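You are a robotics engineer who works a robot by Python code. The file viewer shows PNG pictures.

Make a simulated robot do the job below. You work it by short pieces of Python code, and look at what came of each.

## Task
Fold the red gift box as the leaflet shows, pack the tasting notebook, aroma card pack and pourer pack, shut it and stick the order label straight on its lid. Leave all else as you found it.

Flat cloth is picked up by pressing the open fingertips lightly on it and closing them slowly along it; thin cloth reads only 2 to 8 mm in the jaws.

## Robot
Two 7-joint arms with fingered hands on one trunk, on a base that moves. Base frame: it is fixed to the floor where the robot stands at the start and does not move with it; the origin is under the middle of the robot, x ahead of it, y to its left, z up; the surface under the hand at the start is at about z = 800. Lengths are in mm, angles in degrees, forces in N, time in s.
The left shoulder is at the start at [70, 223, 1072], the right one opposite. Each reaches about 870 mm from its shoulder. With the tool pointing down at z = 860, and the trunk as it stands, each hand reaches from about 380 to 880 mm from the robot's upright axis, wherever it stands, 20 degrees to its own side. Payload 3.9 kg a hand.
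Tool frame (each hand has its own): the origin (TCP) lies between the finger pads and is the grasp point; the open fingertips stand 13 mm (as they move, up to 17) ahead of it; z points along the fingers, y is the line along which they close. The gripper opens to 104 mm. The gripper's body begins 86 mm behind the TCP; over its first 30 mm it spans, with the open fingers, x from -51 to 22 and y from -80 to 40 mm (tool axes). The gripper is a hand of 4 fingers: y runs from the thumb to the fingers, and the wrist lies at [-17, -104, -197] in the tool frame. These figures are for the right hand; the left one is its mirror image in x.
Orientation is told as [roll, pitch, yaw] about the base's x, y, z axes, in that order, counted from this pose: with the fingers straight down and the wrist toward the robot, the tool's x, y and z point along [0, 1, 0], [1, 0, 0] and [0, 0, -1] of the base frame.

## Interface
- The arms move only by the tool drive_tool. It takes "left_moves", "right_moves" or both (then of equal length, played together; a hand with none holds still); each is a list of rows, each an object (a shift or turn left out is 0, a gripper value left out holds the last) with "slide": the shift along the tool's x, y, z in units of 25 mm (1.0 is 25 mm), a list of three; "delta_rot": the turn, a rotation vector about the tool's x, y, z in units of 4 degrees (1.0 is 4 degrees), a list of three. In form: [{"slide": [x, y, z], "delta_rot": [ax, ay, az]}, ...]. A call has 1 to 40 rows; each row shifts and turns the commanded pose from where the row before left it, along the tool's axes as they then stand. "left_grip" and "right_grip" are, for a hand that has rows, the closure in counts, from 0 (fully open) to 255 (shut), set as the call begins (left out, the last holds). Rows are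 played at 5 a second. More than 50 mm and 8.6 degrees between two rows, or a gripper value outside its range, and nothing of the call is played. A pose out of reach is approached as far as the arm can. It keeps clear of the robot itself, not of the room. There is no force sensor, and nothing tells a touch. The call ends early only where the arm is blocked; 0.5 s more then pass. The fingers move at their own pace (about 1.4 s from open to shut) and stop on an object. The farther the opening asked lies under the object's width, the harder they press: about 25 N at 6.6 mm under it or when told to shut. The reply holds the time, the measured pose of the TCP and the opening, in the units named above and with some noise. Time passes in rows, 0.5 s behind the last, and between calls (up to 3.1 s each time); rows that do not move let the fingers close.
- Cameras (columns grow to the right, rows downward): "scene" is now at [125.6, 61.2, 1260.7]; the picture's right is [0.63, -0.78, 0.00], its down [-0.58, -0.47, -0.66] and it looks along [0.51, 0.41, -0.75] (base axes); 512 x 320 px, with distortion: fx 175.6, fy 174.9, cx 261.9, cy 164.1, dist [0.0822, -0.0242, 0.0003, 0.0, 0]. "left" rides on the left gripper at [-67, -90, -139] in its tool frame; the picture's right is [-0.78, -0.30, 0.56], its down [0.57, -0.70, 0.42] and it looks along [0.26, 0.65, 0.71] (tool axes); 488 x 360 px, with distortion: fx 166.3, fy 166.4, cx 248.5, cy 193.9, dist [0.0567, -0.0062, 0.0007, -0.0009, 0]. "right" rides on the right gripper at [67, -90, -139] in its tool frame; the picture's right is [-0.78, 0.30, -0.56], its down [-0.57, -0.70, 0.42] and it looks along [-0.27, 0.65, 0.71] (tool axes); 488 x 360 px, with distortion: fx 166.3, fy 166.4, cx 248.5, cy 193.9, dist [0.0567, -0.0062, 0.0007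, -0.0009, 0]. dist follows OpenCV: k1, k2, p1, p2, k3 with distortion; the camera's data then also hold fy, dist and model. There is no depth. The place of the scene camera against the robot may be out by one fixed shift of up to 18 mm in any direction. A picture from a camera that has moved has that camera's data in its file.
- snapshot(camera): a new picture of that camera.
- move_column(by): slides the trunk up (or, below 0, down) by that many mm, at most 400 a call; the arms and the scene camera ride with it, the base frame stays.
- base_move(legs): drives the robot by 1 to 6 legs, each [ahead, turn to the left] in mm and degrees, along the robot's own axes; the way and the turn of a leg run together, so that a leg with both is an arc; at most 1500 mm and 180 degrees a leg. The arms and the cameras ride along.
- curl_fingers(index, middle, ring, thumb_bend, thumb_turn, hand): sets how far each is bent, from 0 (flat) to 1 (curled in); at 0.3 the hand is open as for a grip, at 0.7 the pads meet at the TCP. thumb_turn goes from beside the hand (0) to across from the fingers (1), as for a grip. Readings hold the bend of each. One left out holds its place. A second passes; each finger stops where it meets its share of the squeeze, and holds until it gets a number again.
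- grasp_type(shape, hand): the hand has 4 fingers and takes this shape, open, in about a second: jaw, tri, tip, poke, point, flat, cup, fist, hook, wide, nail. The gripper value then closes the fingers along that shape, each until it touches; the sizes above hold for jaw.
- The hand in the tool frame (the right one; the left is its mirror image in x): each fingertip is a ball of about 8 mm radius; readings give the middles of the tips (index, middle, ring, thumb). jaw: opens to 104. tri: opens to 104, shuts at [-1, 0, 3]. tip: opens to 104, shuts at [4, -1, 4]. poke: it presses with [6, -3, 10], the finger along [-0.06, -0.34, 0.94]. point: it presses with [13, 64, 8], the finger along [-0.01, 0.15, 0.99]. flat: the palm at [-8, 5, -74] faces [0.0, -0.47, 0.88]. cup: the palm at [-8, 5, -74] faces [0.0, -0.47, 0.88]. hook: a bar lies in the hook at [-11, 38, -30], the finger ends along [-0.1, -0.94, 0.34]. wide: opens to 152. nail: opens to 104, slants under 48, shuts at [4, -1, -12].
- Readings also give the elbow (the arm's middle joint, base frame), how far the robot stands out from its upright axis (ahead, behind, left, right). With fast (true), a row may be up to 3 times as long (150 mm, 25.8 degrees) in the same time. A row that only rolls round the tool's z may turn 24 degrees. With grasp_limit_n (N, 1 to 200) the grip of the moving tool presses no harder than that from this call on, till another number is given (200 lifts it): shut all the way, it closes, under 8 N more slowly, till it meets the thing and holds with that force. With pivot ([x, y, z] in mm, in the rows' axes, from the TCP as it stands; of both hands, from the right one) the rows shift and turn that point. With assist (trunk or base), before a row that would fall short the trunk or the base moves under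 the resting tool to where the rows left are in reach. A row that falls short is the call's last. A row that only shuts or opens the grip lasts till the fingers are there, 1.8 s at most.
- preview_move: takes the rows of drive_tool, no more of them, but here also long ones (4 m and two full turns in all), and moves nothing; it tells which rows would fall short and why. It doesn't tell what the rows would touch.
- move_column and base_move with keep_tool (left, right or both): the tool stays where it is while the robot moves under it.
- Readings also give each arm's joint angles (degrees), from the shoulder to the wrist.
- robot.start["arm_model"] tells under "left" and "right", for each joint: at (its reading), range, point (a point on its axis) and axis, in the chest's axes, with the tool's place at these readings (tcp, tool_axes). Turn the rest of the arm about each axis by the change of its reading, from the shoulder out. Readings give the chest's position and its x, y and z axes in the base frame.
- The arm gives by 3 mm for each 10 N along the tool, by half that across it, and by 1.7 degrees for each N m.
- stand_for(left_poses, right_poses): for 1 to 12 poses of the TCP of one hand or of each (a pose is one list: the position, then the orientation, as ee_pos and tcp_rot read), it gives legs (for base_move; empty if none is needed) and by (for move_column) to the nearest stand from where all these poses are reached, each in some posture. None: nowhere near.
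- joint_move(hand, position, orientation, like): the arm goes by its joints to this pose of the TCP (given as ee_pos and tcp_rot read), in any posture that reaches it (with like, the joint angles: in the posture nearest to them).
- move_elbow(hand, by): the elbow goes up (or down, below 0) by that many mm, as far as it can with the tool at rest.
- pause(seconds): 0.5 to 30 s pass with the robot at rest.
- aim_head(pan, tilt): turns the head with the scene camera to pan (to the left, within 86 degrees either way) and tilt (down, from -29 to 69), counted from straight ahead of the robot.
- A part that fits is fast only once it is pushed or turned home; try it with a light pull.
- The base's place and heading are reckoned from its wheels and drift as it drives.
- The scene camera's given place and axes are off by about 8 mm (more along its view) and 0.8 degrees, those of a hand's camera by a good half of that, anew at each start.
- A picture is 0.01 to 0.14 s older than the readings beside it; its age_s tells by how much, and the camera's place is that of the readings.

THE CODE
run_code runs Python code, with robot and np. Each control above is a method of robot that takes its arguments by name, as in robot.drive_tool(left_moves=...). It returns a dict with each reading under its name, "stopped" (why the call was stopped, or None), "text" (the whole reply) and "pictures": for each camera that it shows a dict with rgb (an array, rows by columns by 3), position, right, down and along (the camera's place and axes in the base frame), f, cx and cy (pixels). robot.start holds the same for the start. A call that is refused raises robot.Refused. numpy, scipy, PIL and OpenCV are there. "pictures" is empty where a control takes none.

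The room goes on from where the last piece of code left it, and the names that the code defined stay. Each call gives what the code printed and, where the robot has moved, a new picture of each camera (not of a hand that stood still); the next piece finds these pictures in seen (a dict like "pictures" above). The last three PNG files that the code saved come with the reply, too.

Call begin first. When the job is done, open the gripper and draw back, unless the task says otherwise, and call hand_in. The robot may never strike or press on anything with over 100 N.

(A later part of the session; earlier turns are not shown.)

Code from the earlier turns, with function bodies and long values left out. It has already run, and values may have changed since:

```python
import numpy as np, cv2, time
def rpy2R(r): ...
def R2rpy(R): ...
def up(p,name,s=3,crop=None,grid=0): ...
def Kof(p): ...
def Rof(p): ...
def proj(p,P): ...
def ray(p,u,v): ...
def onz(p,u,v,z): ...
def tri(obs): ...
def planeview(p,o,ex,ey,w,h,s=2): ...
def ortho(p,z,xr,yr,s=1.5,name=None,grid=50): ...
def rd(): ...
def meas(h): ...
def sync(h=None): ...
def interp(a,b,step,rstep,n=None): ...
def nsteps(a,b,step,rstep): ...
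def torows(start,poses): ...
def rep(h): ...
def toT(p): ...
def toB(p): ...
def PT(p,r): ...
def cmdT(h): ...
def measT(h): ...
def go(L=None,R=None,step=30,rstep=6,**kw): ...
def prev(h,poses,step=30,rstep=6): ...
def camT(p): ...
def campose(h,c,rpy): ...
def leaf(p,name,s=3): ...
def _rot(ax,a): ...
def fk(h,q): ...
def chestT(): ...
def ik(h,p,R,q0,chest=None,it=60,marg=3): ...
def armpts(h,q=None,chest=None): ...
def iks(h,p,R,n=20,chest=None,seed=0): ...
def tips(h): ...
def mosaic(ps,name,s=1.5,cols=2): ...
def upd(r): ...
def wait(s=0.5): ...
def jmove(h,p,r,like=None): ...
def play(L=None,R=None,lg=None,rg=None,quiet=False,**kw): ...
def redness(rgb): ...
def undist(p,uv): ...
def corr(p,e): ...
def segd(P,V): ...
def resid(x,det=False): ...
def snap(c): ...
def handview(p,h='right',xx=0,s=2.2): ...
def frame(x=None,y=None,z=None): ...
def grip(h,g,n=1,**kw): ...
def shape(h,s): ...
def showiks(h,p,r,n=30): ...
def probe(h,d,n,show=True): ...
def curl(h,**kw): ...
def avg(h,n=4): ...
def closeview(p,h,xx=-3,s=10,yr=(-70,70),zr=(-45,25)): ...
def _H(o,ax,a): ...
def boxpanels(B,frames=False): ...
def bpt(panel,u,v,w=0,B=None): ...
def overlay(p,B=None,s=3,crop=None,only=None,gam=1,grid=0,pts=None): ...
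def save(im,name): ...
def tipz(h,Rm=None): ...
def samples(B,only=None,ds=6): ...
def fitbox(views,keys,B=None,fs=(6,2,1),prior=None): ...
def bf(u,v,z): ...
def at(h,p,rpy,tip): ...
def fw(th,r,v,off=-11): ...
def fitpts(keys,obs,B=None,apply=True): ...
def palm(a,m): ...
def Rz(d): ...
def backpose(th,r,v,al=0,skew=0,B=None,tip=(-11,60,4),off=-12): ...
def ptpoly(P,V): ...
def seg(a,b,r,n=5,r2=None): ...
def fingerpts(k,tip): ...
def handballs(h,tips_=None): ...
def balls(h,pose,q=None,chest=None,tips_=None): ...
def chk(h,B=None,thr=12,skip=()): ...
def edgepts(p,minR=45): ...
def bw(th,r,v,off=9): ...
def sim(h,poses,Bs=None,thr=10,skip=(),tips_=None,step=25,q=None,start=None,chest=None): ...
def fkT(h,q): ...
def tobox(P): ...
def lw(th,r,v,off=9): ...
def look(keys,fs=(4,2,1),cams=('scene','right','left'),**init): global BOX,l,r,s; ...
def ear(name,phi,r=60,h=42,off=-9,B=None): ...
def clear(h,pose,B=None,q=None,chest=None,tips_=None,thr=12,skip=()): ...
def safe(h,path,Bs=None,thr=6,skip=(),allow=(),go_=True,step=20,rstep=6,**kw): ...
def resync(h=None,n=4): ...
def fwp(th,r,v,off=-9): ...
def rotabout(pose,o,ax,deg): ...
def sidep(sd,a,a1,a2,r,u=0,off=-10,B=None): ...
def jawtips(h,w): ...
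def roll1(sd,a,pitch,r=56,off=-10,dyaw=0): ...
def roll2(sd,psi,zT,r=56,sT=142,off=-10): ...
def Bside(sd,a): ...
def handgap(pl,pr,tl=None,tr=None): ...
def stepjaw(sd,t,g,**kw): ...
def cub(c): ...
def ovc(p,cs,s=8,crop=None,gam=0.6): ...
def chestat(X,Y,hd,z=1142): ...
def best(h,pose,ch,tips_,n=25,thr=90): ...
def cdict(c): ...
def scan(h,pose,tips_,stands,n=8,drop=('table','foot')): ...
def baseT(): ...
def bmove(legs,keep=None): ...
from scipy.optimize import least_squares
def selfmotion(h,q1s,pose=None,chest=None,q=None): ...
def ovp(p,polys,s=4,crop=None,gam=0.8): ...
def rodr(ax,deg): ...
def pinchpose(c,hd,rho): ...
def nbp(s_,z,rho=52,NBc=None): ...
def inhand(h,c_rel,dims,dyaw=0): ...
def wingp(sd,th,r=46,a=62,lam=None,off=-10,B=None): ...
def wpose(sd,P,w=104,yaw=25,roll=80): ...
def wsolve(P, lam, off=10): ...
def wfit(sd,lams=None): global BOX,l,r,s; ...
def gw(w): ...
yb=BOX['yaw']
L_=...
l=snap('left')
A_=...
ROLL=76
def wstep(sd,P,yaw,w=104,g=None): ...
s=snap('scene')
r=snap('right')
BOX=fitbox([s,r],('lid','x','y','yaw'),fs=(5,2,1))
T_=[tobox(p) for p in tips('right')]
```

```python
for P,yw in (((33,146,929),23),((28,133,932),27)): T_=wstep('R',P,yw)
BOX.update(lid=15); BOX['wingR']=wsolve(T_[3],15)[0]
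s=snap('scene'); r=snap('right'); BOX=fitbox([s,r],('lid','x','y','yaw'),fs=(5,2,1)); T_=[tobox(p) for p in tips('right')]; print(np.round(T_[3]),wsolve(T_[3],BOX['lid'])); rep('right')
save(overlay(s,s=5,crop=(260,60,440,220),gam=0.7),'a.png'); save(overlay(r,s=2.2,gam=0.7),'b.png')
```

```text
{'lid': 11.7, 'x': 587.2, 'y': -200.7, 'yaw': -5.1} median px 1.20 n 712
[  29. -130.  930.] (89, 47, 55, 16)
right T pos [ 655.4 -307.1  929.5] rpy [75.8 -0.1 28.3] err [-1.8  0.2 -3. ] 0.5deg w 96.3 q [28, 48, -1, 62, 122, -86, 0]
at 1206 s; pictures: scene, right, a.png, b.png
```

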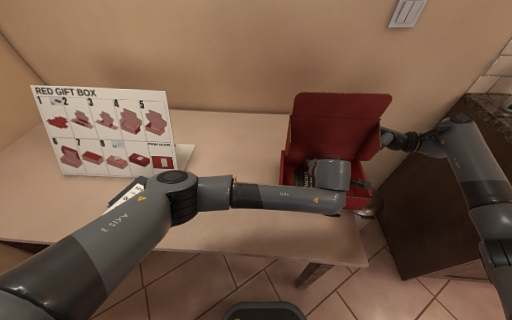

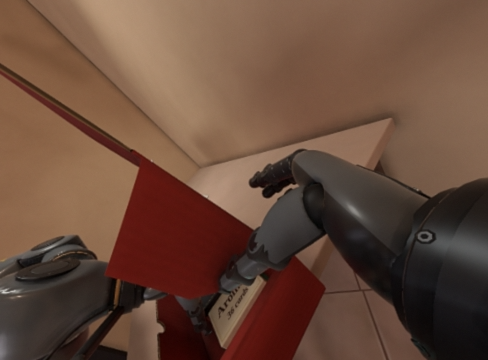

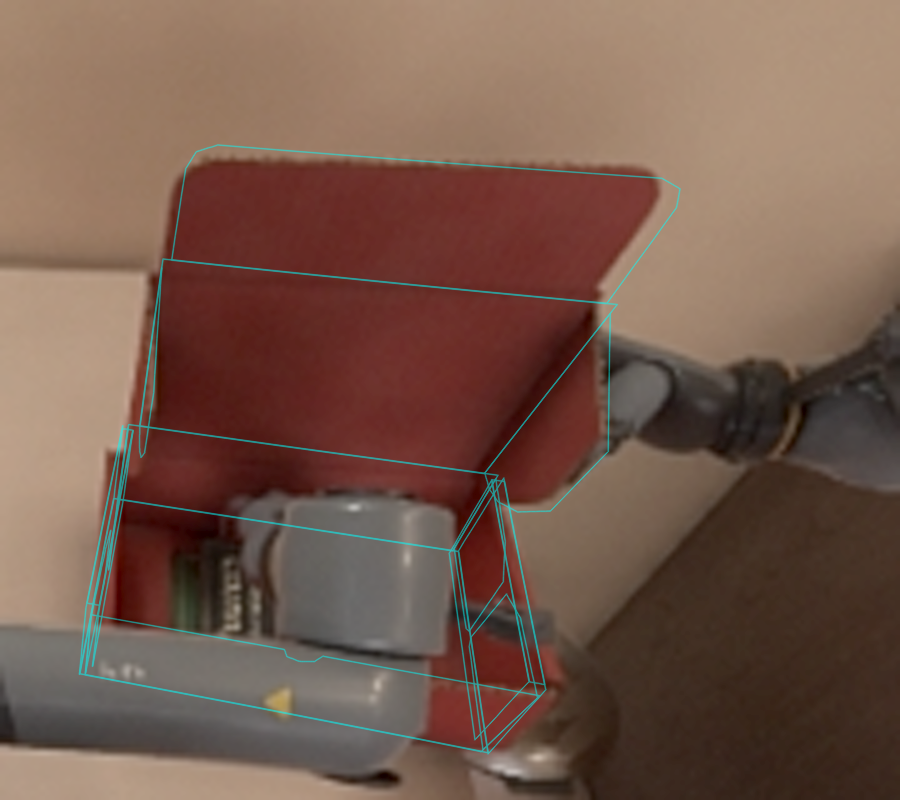

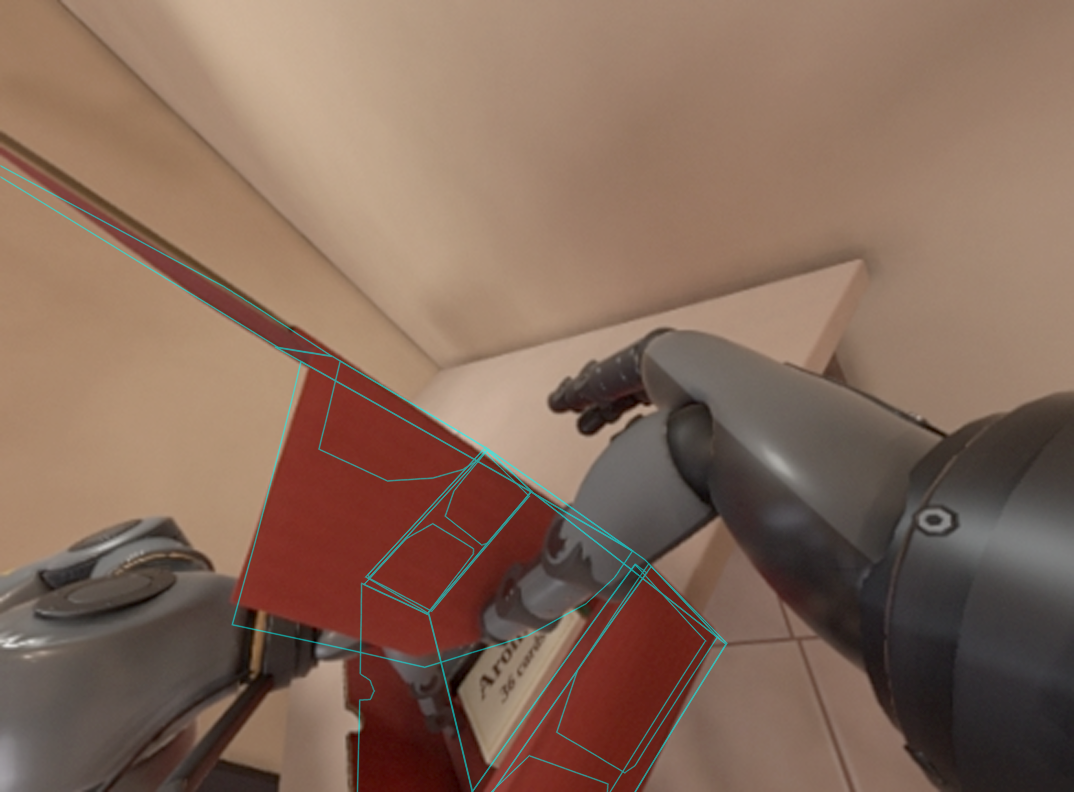

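```python
BOX.update(x=573.3,y=-201.1,yaw=0.9,lid=10,wingR=87)
BOX=fitbox([s,r],('lid',),fs=(3,1.5,1)); print(np.round(tobox(tips('right')[3])),wsolve(tobox(tips('right')[3]),BOX['lid']))
for P,w,yw in (((33,131,941),86,28),((33,126,945),66,30),((34,116,947),57,28),((38,104,947),50,25)):
    T_=wstep('R',P,yw,w=w,g=gw(w)); print(np.round(T_).astype(int).tolist(),rd()['right_gripper_width'])
BOX.update(wingR=118,lid=2)
s=snap('scene'); r=snap('right')
BOX=fitbox([s,r],('lid',),fs=(3,2,1)); print(wsolve(tobox(tips('right')[3]),BOX['lid']))
save(overlay(s,s=5,crop=(260,60,440,220),gam=0.7),'a.png'); save(overlay(r,s=2.2,gam=0.7),'b.png')
```

```text
{'lid': 9.8} median px 0.60 n 712
[  29. -132.  930.] (86, 49, 53, 13)
[[118, -79, 947], [125, -83, 927], [128, -91, 904], [33, -128, 936]] 92.2
[[101, -81, 950], [105, -85, 930], [107, -94, 909], [26, -128, 940]] 77.7
[[98, -78, 952], [100, -82, 932], [102, -92, 912], [31, -117, 942]] 62.6
[[93, -77, 952], [95, -81, 932], [96, -90, 912], [38, -106, 943]] 45.3
{'lid': 5.3} median px 0.74 n 653
(119, 44, 62, 23)
at 1210 s; pictures: scene, right, a.png, b.png
```

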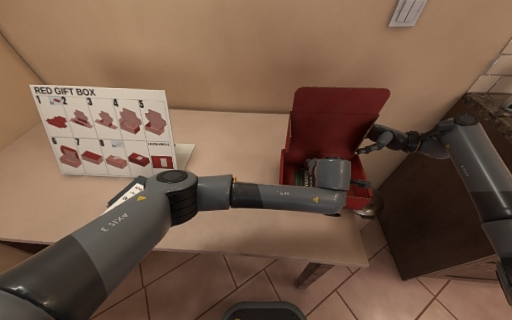

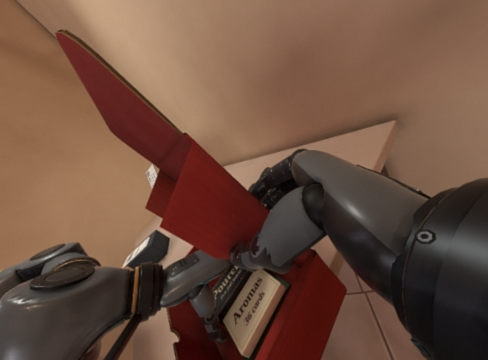

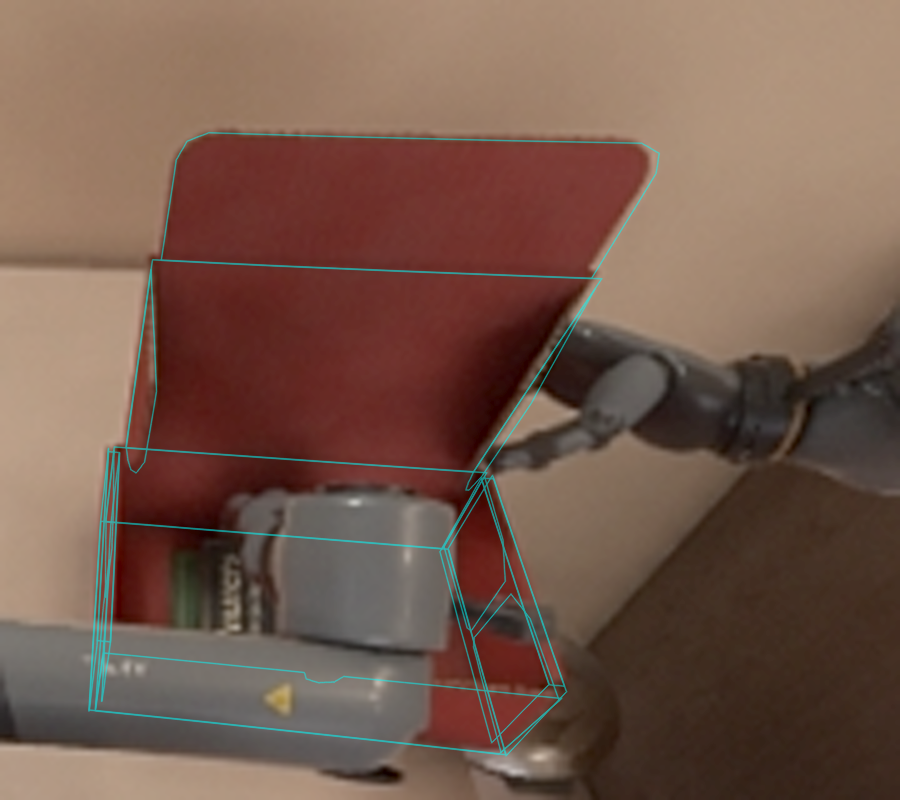

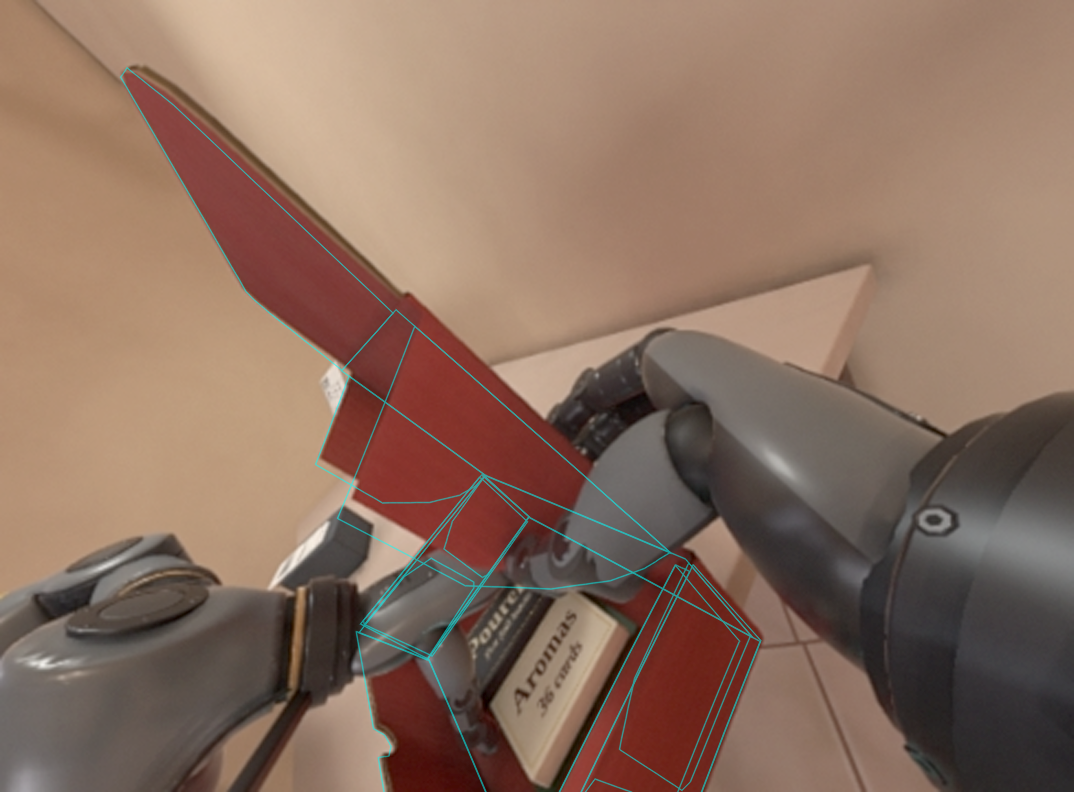

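```python
BOX.update(yaw=2,x=575,lid=4,wingR=118)
BOX=fitbox([s,r],('x','y','yaw','lid','wingR'),fs=(2,1)); print(np.round([tobox(p) for p in tips('right')]).tolist(),wsolve(tobox(tips('right')[3]),BOX['lid']))
save(overlay(s,s=5,crop=(260,60,440,220),gam=0.7),'a.png'); save(overlay(r,s=4,crop=(100,100,360,330),gam=0.7),'b.png')
```

```text
{'x': 580.3, 'y': -211.6, 'yaw': 1.1, 'lid': 7.1, 'wingR': 125.0} median px 0.75 n 653
[[86.0, -66.0, 952.0], [88.0, -70.0, 932.0], [89.0, -80.0, 912.0], [30.0, -95.0, 943.0]] (126, 53, 64, 15)
at 1210 s; pictures: a.png, b.png
```

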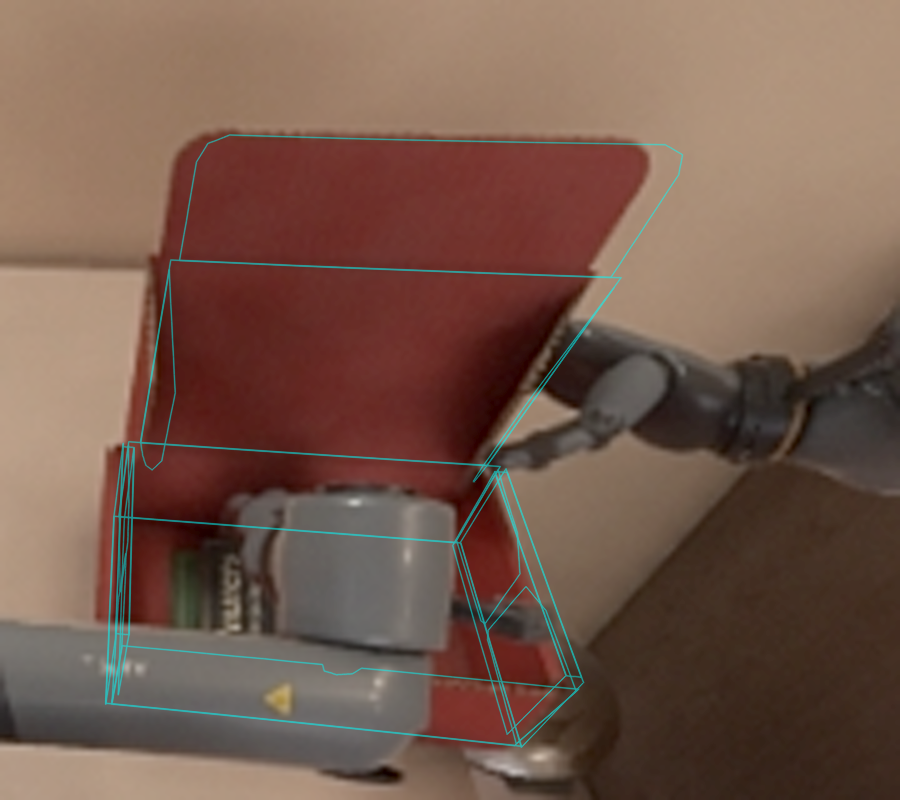

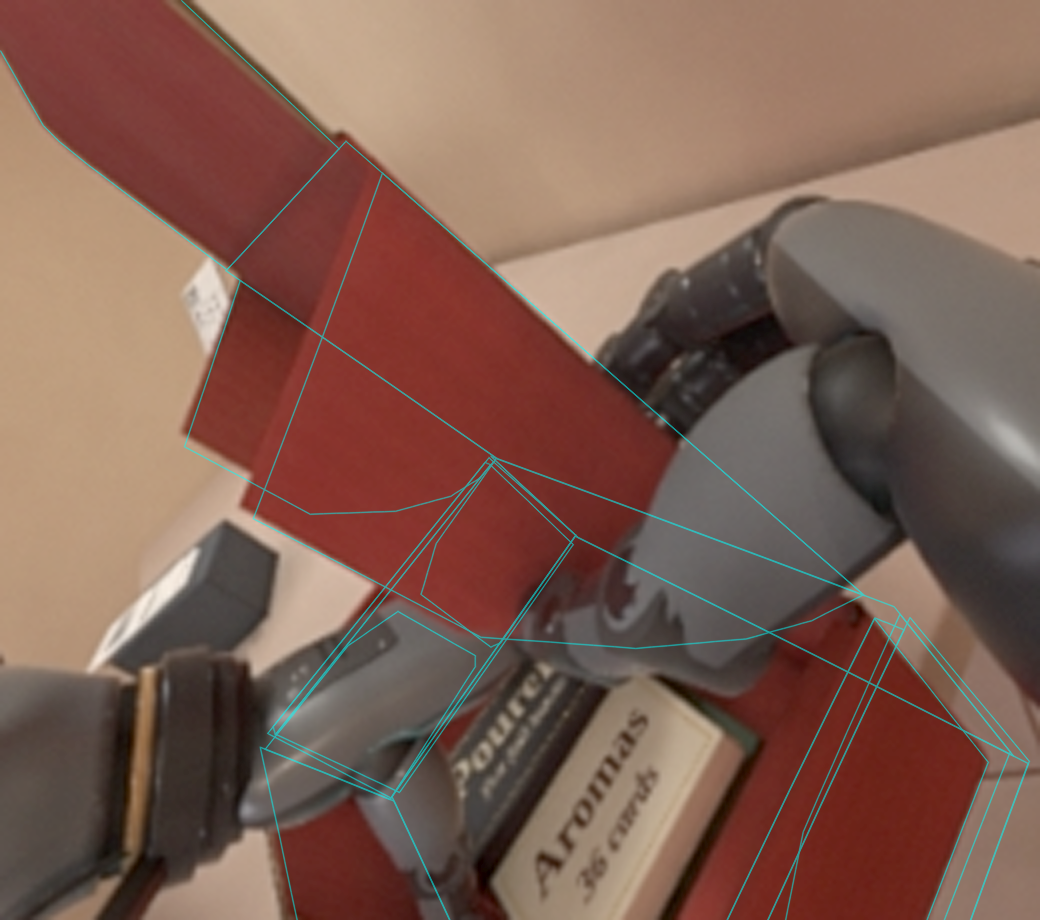

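```python
def fitc(keys,obs,B=None):
    # obs: (view, panel, vertex index, px, py)
    B=dict(B or BOX)
    def f_(x):
        P=boxpanels(dict(B,**dict(zip(keys,x))))
        return np.concatenate([np.ravel(proj(v,np.array(P[k][i])[None]))-[a,b] for v,k,i,a,b in obs])
    o=least_squares(f_,[B[k] for k in keys],loss='soft_l1'); B.update(zip(keys,o.x)); print({k:round(float(B[k]),1) for k in keys},np.round(o.fun,1)); return B
Z=lambda x,y,c,s_: (c[0]+x/s_-0.5,c[1]+y/s_-0.5)
cs=(260,60); cr=(100,100)
obs=[(s,'lid',2,*Z(150,256,cs,5)),(s,'lid',3,*Z(594,271,cs,5)),(s,'spL',3,*Z(107,449,cs,5)),(r,'lid',3,*Z(340,131,cr,4)),(r,'wingR',5,*Z(241,503,cr,4)),(r,'wingL',5,*Z(183,431,cr,4)),(r,'spR',3,*Z(860,598,cr,4))]
BOX.update(x=574.5,y=-200.5,yaw=1.8,lid=3.5,wingR=118)
print(np.round([tobox(p) for p in boxpanels(BOX)['wingR']]).tolist(),np.round([tobox(p) for p in boxpanels(BOX)['spR']]).tolist())
BOX=fitc(('x','y','yaw','lid','wingR','wingL'),obs[:6])
print(np.round([tobox(p) for p in tips('right')]).tolist(),wsolve(tobox(tips('right')[3]),BOX['lid']))
save(overlay(s,s=5,crop=(260,60,440,220),gam=0.7),'a.png'); save(overlay(r,s=4,crop=(100,100,360,330),gam=0.7),'b.png')
```

```text
[[86.0, -119.0, 885.0], [72.0, -112.0, 887.0], [58.0, -104.0, 896.0], [38.0, -95.0, 917.0], [19.0, -85.0, 951.0], [16.0, -85.0, 1012.0], [79.0, -119.0, 1040.0]] [[-82.0, -132.0, 883.0], [-82.0, -124.0, 883.0], [82.0, -124.0, 883.0], [82.0, -132.0, 883.0]]
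{'x': 578.3, 'y': -200.0, 'yaw': 1.2, 'lid': 4.9, 'wingR': 120.9, 'wingL': 85.1} [ 0.  -0.4  0.2  0.1 -0.1 -0.3  1.7  1.8 -0.1 -0.  -0.4 -0.1]
[[87.0, -78.0, 952.0], [90.0, -82.0, 932.0], [91.0, -92.0, 912.0], [32.0, -107.0, 943.0]] (115, 50, 62, 18)
at 1210 s; pictures: a.png, b.png
```

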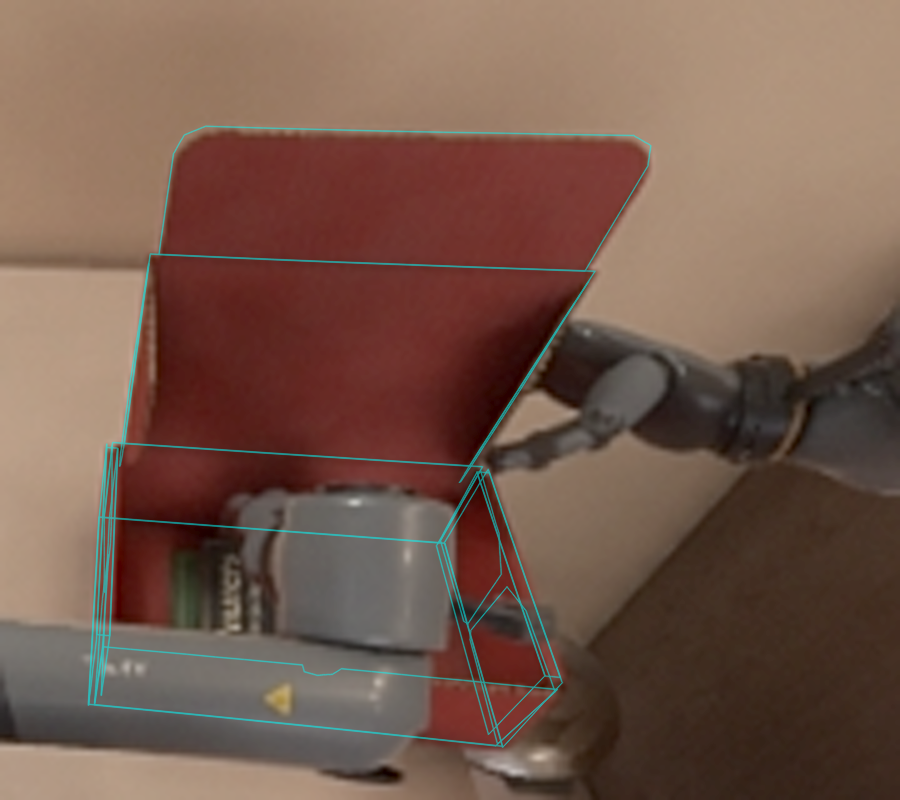

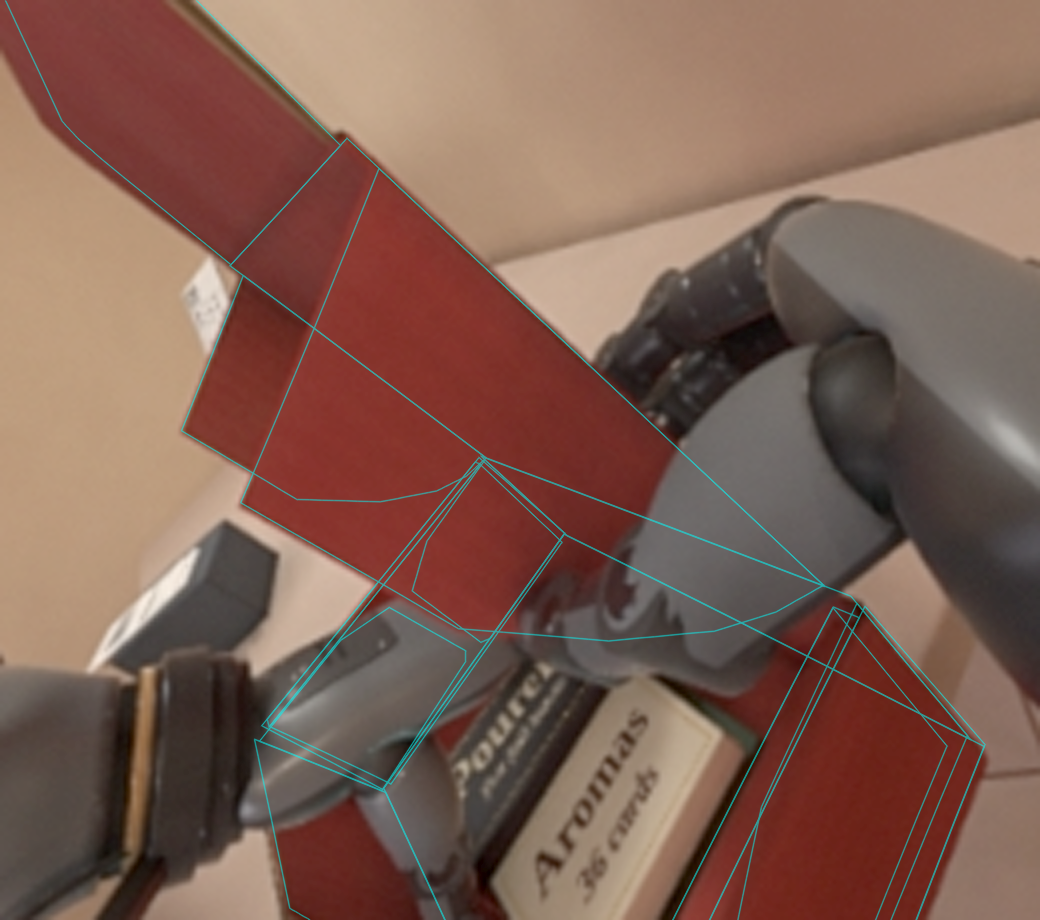

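```python
BOX.update(x=575.5,y=-200.5,yaw=1.2,lid=3.5,wingL=96)
for P,w,yw in (((43,96,948),43,23),((47,89,948),37,21)):
    T_=wstep('R',P,yw,w=w,g=gw(w)); print(np.round(T_).astype(int).tolist(),rd()['right_gripper_width'],wsolve(T_[3],3))
r1=snap('right'); save(overlay(r1,dict(BOX,wingR=138),s=4,crop=(100,100,360,330),gam=0.7),'c.png')
for P,w,yw in (((36,108,947),56,26),((31,130,944),75,28),((31,165,944),85,25)): wstep('R',P,yw,w=w,g=gw(w))
BOX.update(wingR=94); s=snap('scene'); r=snap('right')
save(overlay(s,s=5,crop=(260,60,440,220),gam=0.7),'a.png'); save(overlay(r,s=4,crop=(80,100,360,340),gam=0.7),'b.png')
```

```text
[[95, -70, 954], [97, -75, 934], [99, -84, 914], [39, -98, 944]] 43.9 (127, 47, 61, 20)
[[92, -69, 953], [93, -74, 934], [95, -82, 914], [49, -89, 945]] 35.5 (143, 44, 61, 23)
at 1216 s; pictures: scene, right, c.png, a.png, b.png
```

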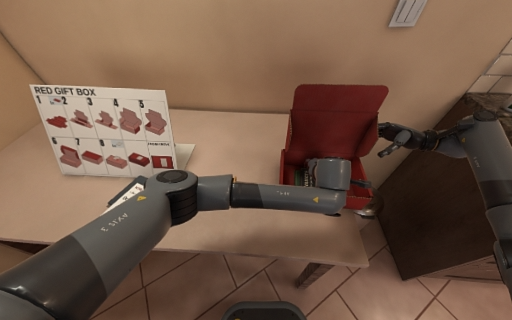

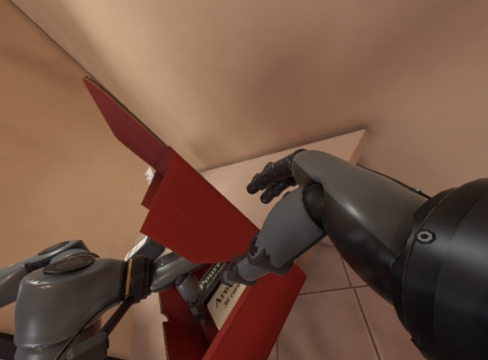

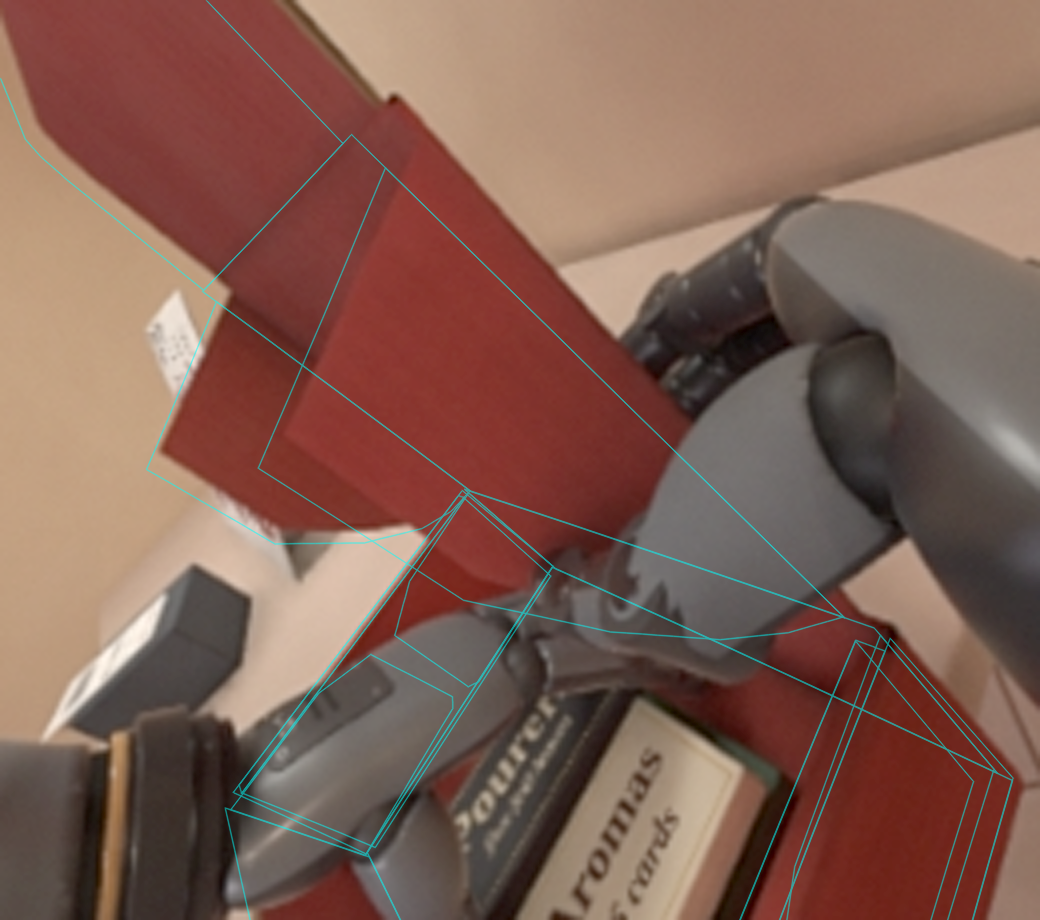

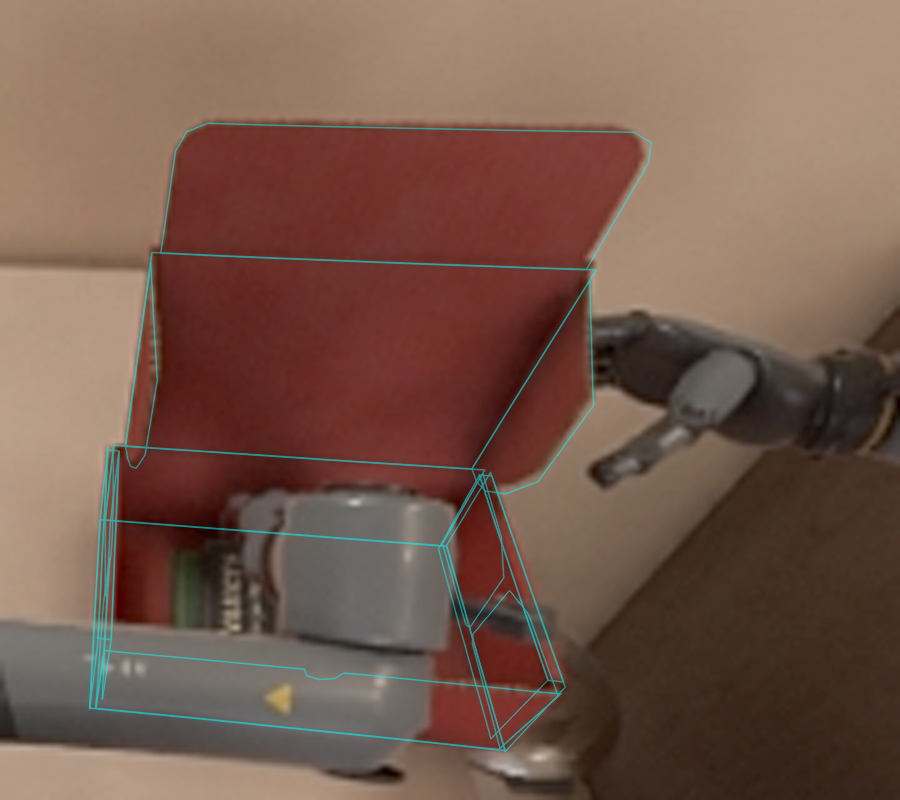

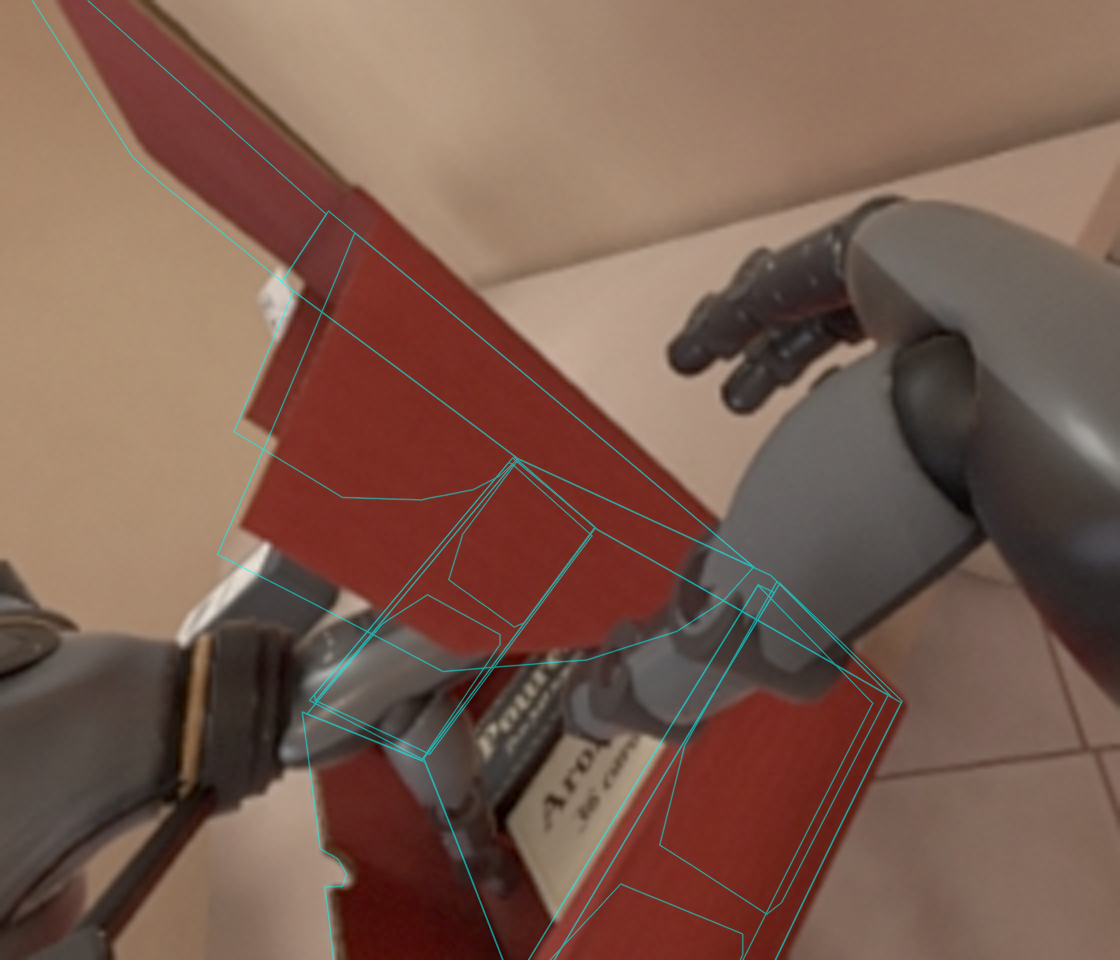

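```python
BOX.update(wingR=96,lid=1.5); yb=BOX['yaw']
safe('right',[([660,-420,965],[60,0,20]),([620,-470,1010],[20,0,15])],thr=10)
go(L=[(bf(0,0,815),[0,0,yb]),(bf(-2,0,850),[0,0,yb])],step=8,quiet=True)
safe('left',[(bf(-4,0,900),[0,0,yb]),(bf(-30,0,940),[0,0,yb-10]),([505,-180,945],[0,0,-50]),([490,-60,945],[0,0,-75]),([540,60,950],[0,0,-70])],thr=5)
s=snap('scene'); l=snap('left'); r=snap('right')
save(overlay(s,s=5,crop=(260,60,440,220),gam=0.7),'a.png'); save(overlay(l,s=2.2,gam=0.7),'b.png')
```

```text
right T pos [ 622.1 -469.  1006.5] rpy [20.   0.  15.1] err [ 2.1  1.  -3.5] 0.1deg w 84.2 q [-1, 82, 15, 99, 102, -68, 5]
left T pos [540.   59.  949.7] rpy [  0.1  -0.2 -70.1] err [ 0.  -1.  -0.3] 0.2deg w 118.5 q [54, 62, -46, 118, 93, -64, -17]
at 1227 s; pictures: scene, right, left, a.png, b.png
```

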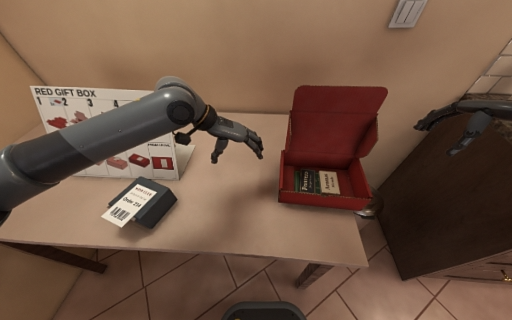

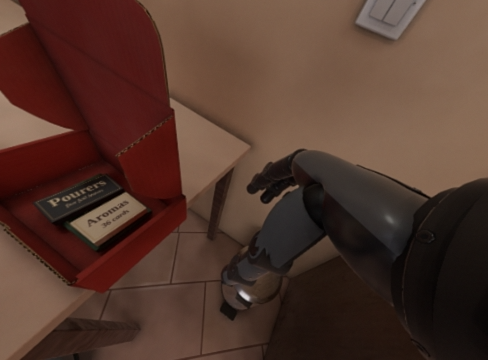

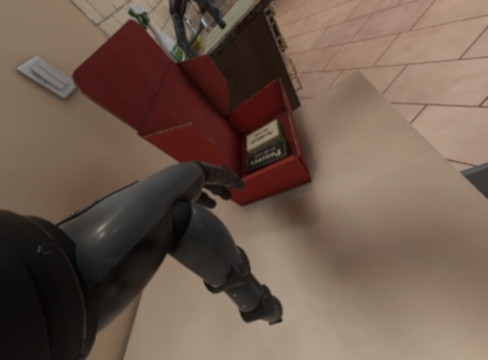

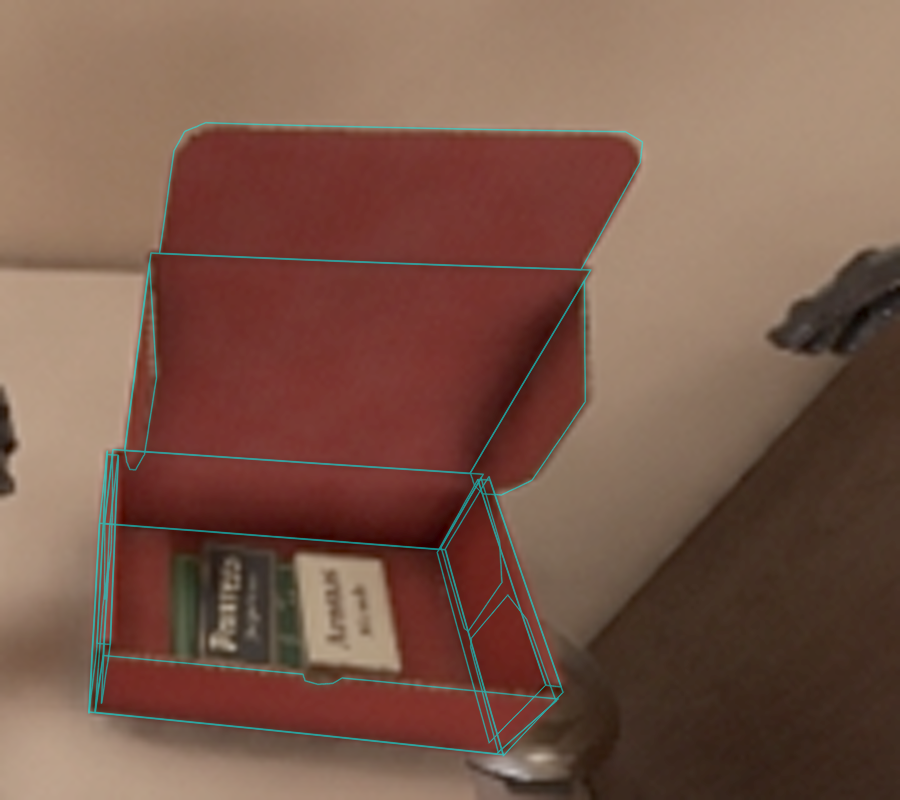

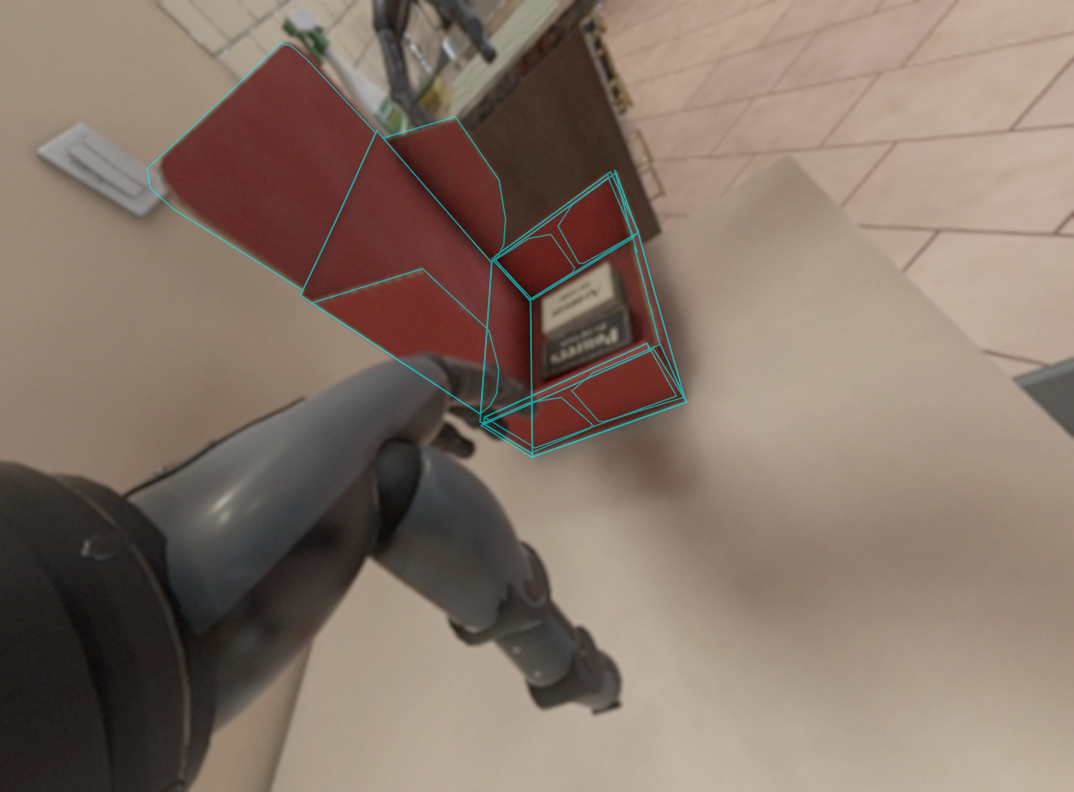

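```python
def tuckp(th,lam,r=52,v=0,off=0): return bpt('tuck',329.7+r,v,off,dict(BOX,tuck=th,lid=lam))
def tpose(th,lam,pitch,r=52,v=-5): return at('right',tuckp(th,lam,r,v),[0,pitch,BOX['yaw']],[0,0,3])
TK=[(0,5,-20),(20,5,-42),(45,3,-62),(70,0,-78),(90,-3,-88),(104,-5,-95)]
pre=[([600,-380,1130],[0,-15,10]),([590,-230,1170],[0,-15,1]),at('right',tuckp(0,2,105,-5),[0,-15,yb],[0,0,3]),tpose(0,2,-15)]
b=baseT()
for d,dz in ((0,0),(-90,0),(-90,80),(-130,40)):
    ch=chestat(b[0]+d*np.cos(np.radians(b[2])),b[1]+d*np.sin(np.radians(b[2])),b[2],b[3]+dz); print(d,dz)
    q0=ik('right',*cmdT('right'),np.array([45,65,-35,80,100,-60,0.]),chest=ch)[0]
    q=sim('right',pre,thr=15,chest=ch,q=q0,tips_=jawtips('right',50))
    q=sim('right',[tpose(*t) for t in TK],Bs=[dict(BOX,tuck=t[0],lid=t[1]) for t in TK],thr=25,chest=ch,q=q,start=pre[-1],tips_=jawtips('right',3),skip=('tuck',))
```

```text
0 0
  0 [29, 144, -28, 132, 108, -20, 34] ikerr 0 elb [113, -478, 1367] {}
  1 [11, 144, 11, 135, 89, -41, 78] ikerr 0 elb [156, -454, 1386] {}
  2 [-19, 144, 32, 120, 81, -43, 81] ikerr 0 elb [232, -441, 1373] {}
  3 [-25, 144, 30, 123, 68, -40, 92] ikerr 0 elb [248, -443, 1364] {}
  0 [-23, 140, 28, 129, 55, -43, 100] ikerr 0 elb [241, -460, 1355] {}
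  1 [-32, 133, 24, 137, 9, -59, 127] ikerr 0 elb [247, -490, 1322] {}
  2 [-46, 142, 22, 135, -17, -83, 146] ikerr 0 elb [289, -461, 1317] {}
  3 [-63, 144, 28, 128, -33, -97, 149] ikerr 17 elb [317, -460, 1280] {}
  4 [-63, 144, 24, 125, -40, -101, 152] ikerr 46 elb [316, -462, 1279] {}
  5 [-63, 144, 23, 122, -43, -104, 153] ikerr 68 elb [316, -463, 1279] {'cam-front': 21, 'wrist-front': 10}
-90 0
  0 [38, 101, -24, 115, 78, -51, 38] ikerr 0 elb [141, -570, 1220] {}
  1 [65, 74, -38, 119, 55, -85, 62] ikerr 0 elb [261, -509, 1175] {}
  2 [71, 63, -45, 104, 49, -81, 58] ikerr 0 elb [300, -466, 1166] {}
  3 [65, 64, -47, 107, 45, -77, 61] ikerr 0 elb [293, -475, 1144] {}
  0 [61, 66, -47, 113, 39, -75, 66] ikerr 0 elb [280, -490, 1138] {}
  1 [47, 71, -49, 123, 4, -66, 83] ikerr 0 elb [244, -520, 1108] {}
  2 [36, 68, -51, 119, -34, -63, 101] ikerr 0 elb [222, -525, 1067] {}
  3 [32, 63, -54, 109, -62, -65, 117] ikerr 0 elb [217, -515, 1037] {}
  4 [32, 58, -56, 99, -76, -69, 128] ikerr 0 elb [223, -500, 1019] {'fore-front': 8}
  5 [34, 54, -58, 90, -85, -74, 135] ikerr 0 elb [233, -484, 1008] {'cam-front': 21, 'wrist-front': 10, 'fore-front': -23, 'fore-fearR': 17, 'fore-sideR': 22, 'fore-spR': 21, 'fore-inR': 21}
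-90 80
  0 [28, 101, -27, 119, 66, -41, 46] ikerr 0 elb [135, -574, 1288] {}
  1 [53, 74, -39, 123, 45, -79, 66] ikerr 0 elb [247, -521, 1219] {}
  2 [60, 62, -46, 108, 41, -76, 62] ikerr 0 elb [289, -477, 1205] {}
  3 [55, 62, -49, 108, 35, -72, 65] ikerr 0 elb [282, -481, 1183] {}
  0 [51, 64, -49, 113, 28, -70, 69] ikerr 0 elb [269, -494, 1177] {}
  1 [38, 65, -50, 119, -10, -62, 88] ikerr 0 elb [231, -516, 1141] {}
  2 [28, 61, -52, 112, -47, -60, 107] ikerr 0 elb [206, -514, 1101] {}
  3 [26, 56, -54, 99, -74, -65, 125] ikerr 0 elb [204, -499, 1076] {}
  4 [28, 51, -57, 87, -86, -72, 136] ikerr 0 elb [214, -478, 1061] {'fore-front': 13}
  5 [30, 46, -58, 77, -93, -78, 143] ikerr 0 elb [225, -457, 1052] {'cam-front': 21, 'wrist-front': 10, 'fore-front': -18, 'fore-fearR': 20, 'fore-spR': 20, 'fore-inR': 20}
-130 40
  0 [43, 91, -32, 109, 69, -52, 37] ikerr 0 elb [140, -567, 1220] {}
  1 [64, 69, -43, 113, 49, -80, 61] ikerr 0 elb [235, -502, 1197] {}
  2 [70, 58, -49, 96, 45, -75, 57] ikerr 0 elb [272, -454, 1190] {}
  3 [64, 58, -51, 97, 40, -71, 60] ikerr 0 elb [266, -461, 1167] {}
  0 [61, 61, -51, 104, 34, -69, 65] ikerr 0 elb [254, -476, 1160] {}
  1 [47, 64, -52, 112, -2, -61, 84] ikerr 0 elb [218, -505, 1122] {}
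  2 [36, 60, -52, 107, -40, -58, 104] ikerr 0 elb [195, -508, 1079] {}
  3 [33, 55, -54, 96, -68, -61, 123] ikerr 0 elb [191, -494, 1052] {}
  4 [34, 51, -56, 85, -82, -67, 135] ikerr 0 elb [199, -474, 1038] {'fore-front': 13}
  5 [36, 46, -58, 75, -89, -73, 142] ikerr 0 elb [209, -454, 1030] {'cam-front': 21, 'wrist-front': 10, 'fore-front': -18, 'fore-fearR': 20, 'fore-spR': 20, 'fore-inR': 20}
at 1227 s; pictures: none, as the robot has not moved
```

```python
bmove([[-90,0]],'both'); upd(robot.move_column(by=40,keep_tool='both')); sync(); rep('right'); rep('left')
s=snap('scene'); l=snap('left'); r=snap('right')
BOX=fitbox([s,l],('x','y','yaw','lid'),fs=(2,1)); yb=BOX['yaw']
save(overlay(s,s=5,crop=(240,50,420,210),gam=0.7),'a.png'); save(overlay(l,s=3,crop=(40,0,340,230),gam=0.7),'b.png')
TK=[(10,4,-32),(25,3,-46),(45,-3,-58),(70,-11,-68),(90,-17,-72),(104,-20,-74)]
pre=[([600,-380,1130],[0,-15,10]),([590,-230,1170],[0,-15,1]),at('right',tuckp(0,2,105,-5),[0,-15,yb],[0,0,3]),tpose(0,2,-15)]
q=sim('right',pre,thr=15,tips_=jawtips('right',50))
q=sim('right',[tpose(*t) for t in TK],Bs=[dict(BOX,tuck=t[0],lid=t[1]) for t in TK],thr=25,q=q,start=pre[-1],tips_=jawtips('right',3),skip=('tuck',))
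```

```text
base None [ -53.3  -92.2    7.6 1140.3] False [ 63.  51. -50.  94.  97. -68. -28.]
right T pos [ 622.4 -469.8 1005.4] rpy [19.9  0.1 15.1] err [0. 0. 0.] 0.0deg w 84.2 q [30, 73, -10, 80, 94, -69, 0]
left T pos [541.1  60.2 950.1] rpy [  0.1  -0.2 -70.1] err [0. 0. 0.] 0.0deg w 118.5 q [60, 50, -51, 94, 95, -65, -30]
{'x': 575.8, 'y': -200.8, 'yaw': 1.3, 'lid': 2.4} median px 0.25 n 550
  0 [22, 88, -7, 116, 67, -60, 36] ikerr 0 elb [156, -575, 1181] {}
  1 [57, 69, -33, 121, 49, -87, 61] ikerr 0 elb [265, -508, 1170] {}
  2 [64, 60, -41, 105, 44, -82, 57] ikerr 0 elb [301, -465, 1164] {}
  3 [58, 60, -43, 107, 39, -77, 60] ikerr 0 elb [292, -473, 1141] {}
  0 [47, 64, -44, 118, 15, -69, 73] ikerr 0 elb [259, -503, 1117] {}
  1 [38, 64, -45, 120, -9, -63, 84] ikerr 0 elb [235, -515, 1092] {}
  2 [33, 61, -46, 114, -32, -58, 95] ikerr 0 elb [224, -511, 1065] {}
  3 [30, 57, -47, 105, -52, -55, 108] ikerr 0 elb [220, -500, 1042] {}
  4 [30, 54, -48, 98, -62, -55, 116] ikerr 0 elb [223, -490, 1032] {}
  5 [31, 53, -49, 94, -67, -56, 121] ikerr 0 elb [226, -484, 1028] {}
at 1231 s; pictures: scene, a.png, b.png
```

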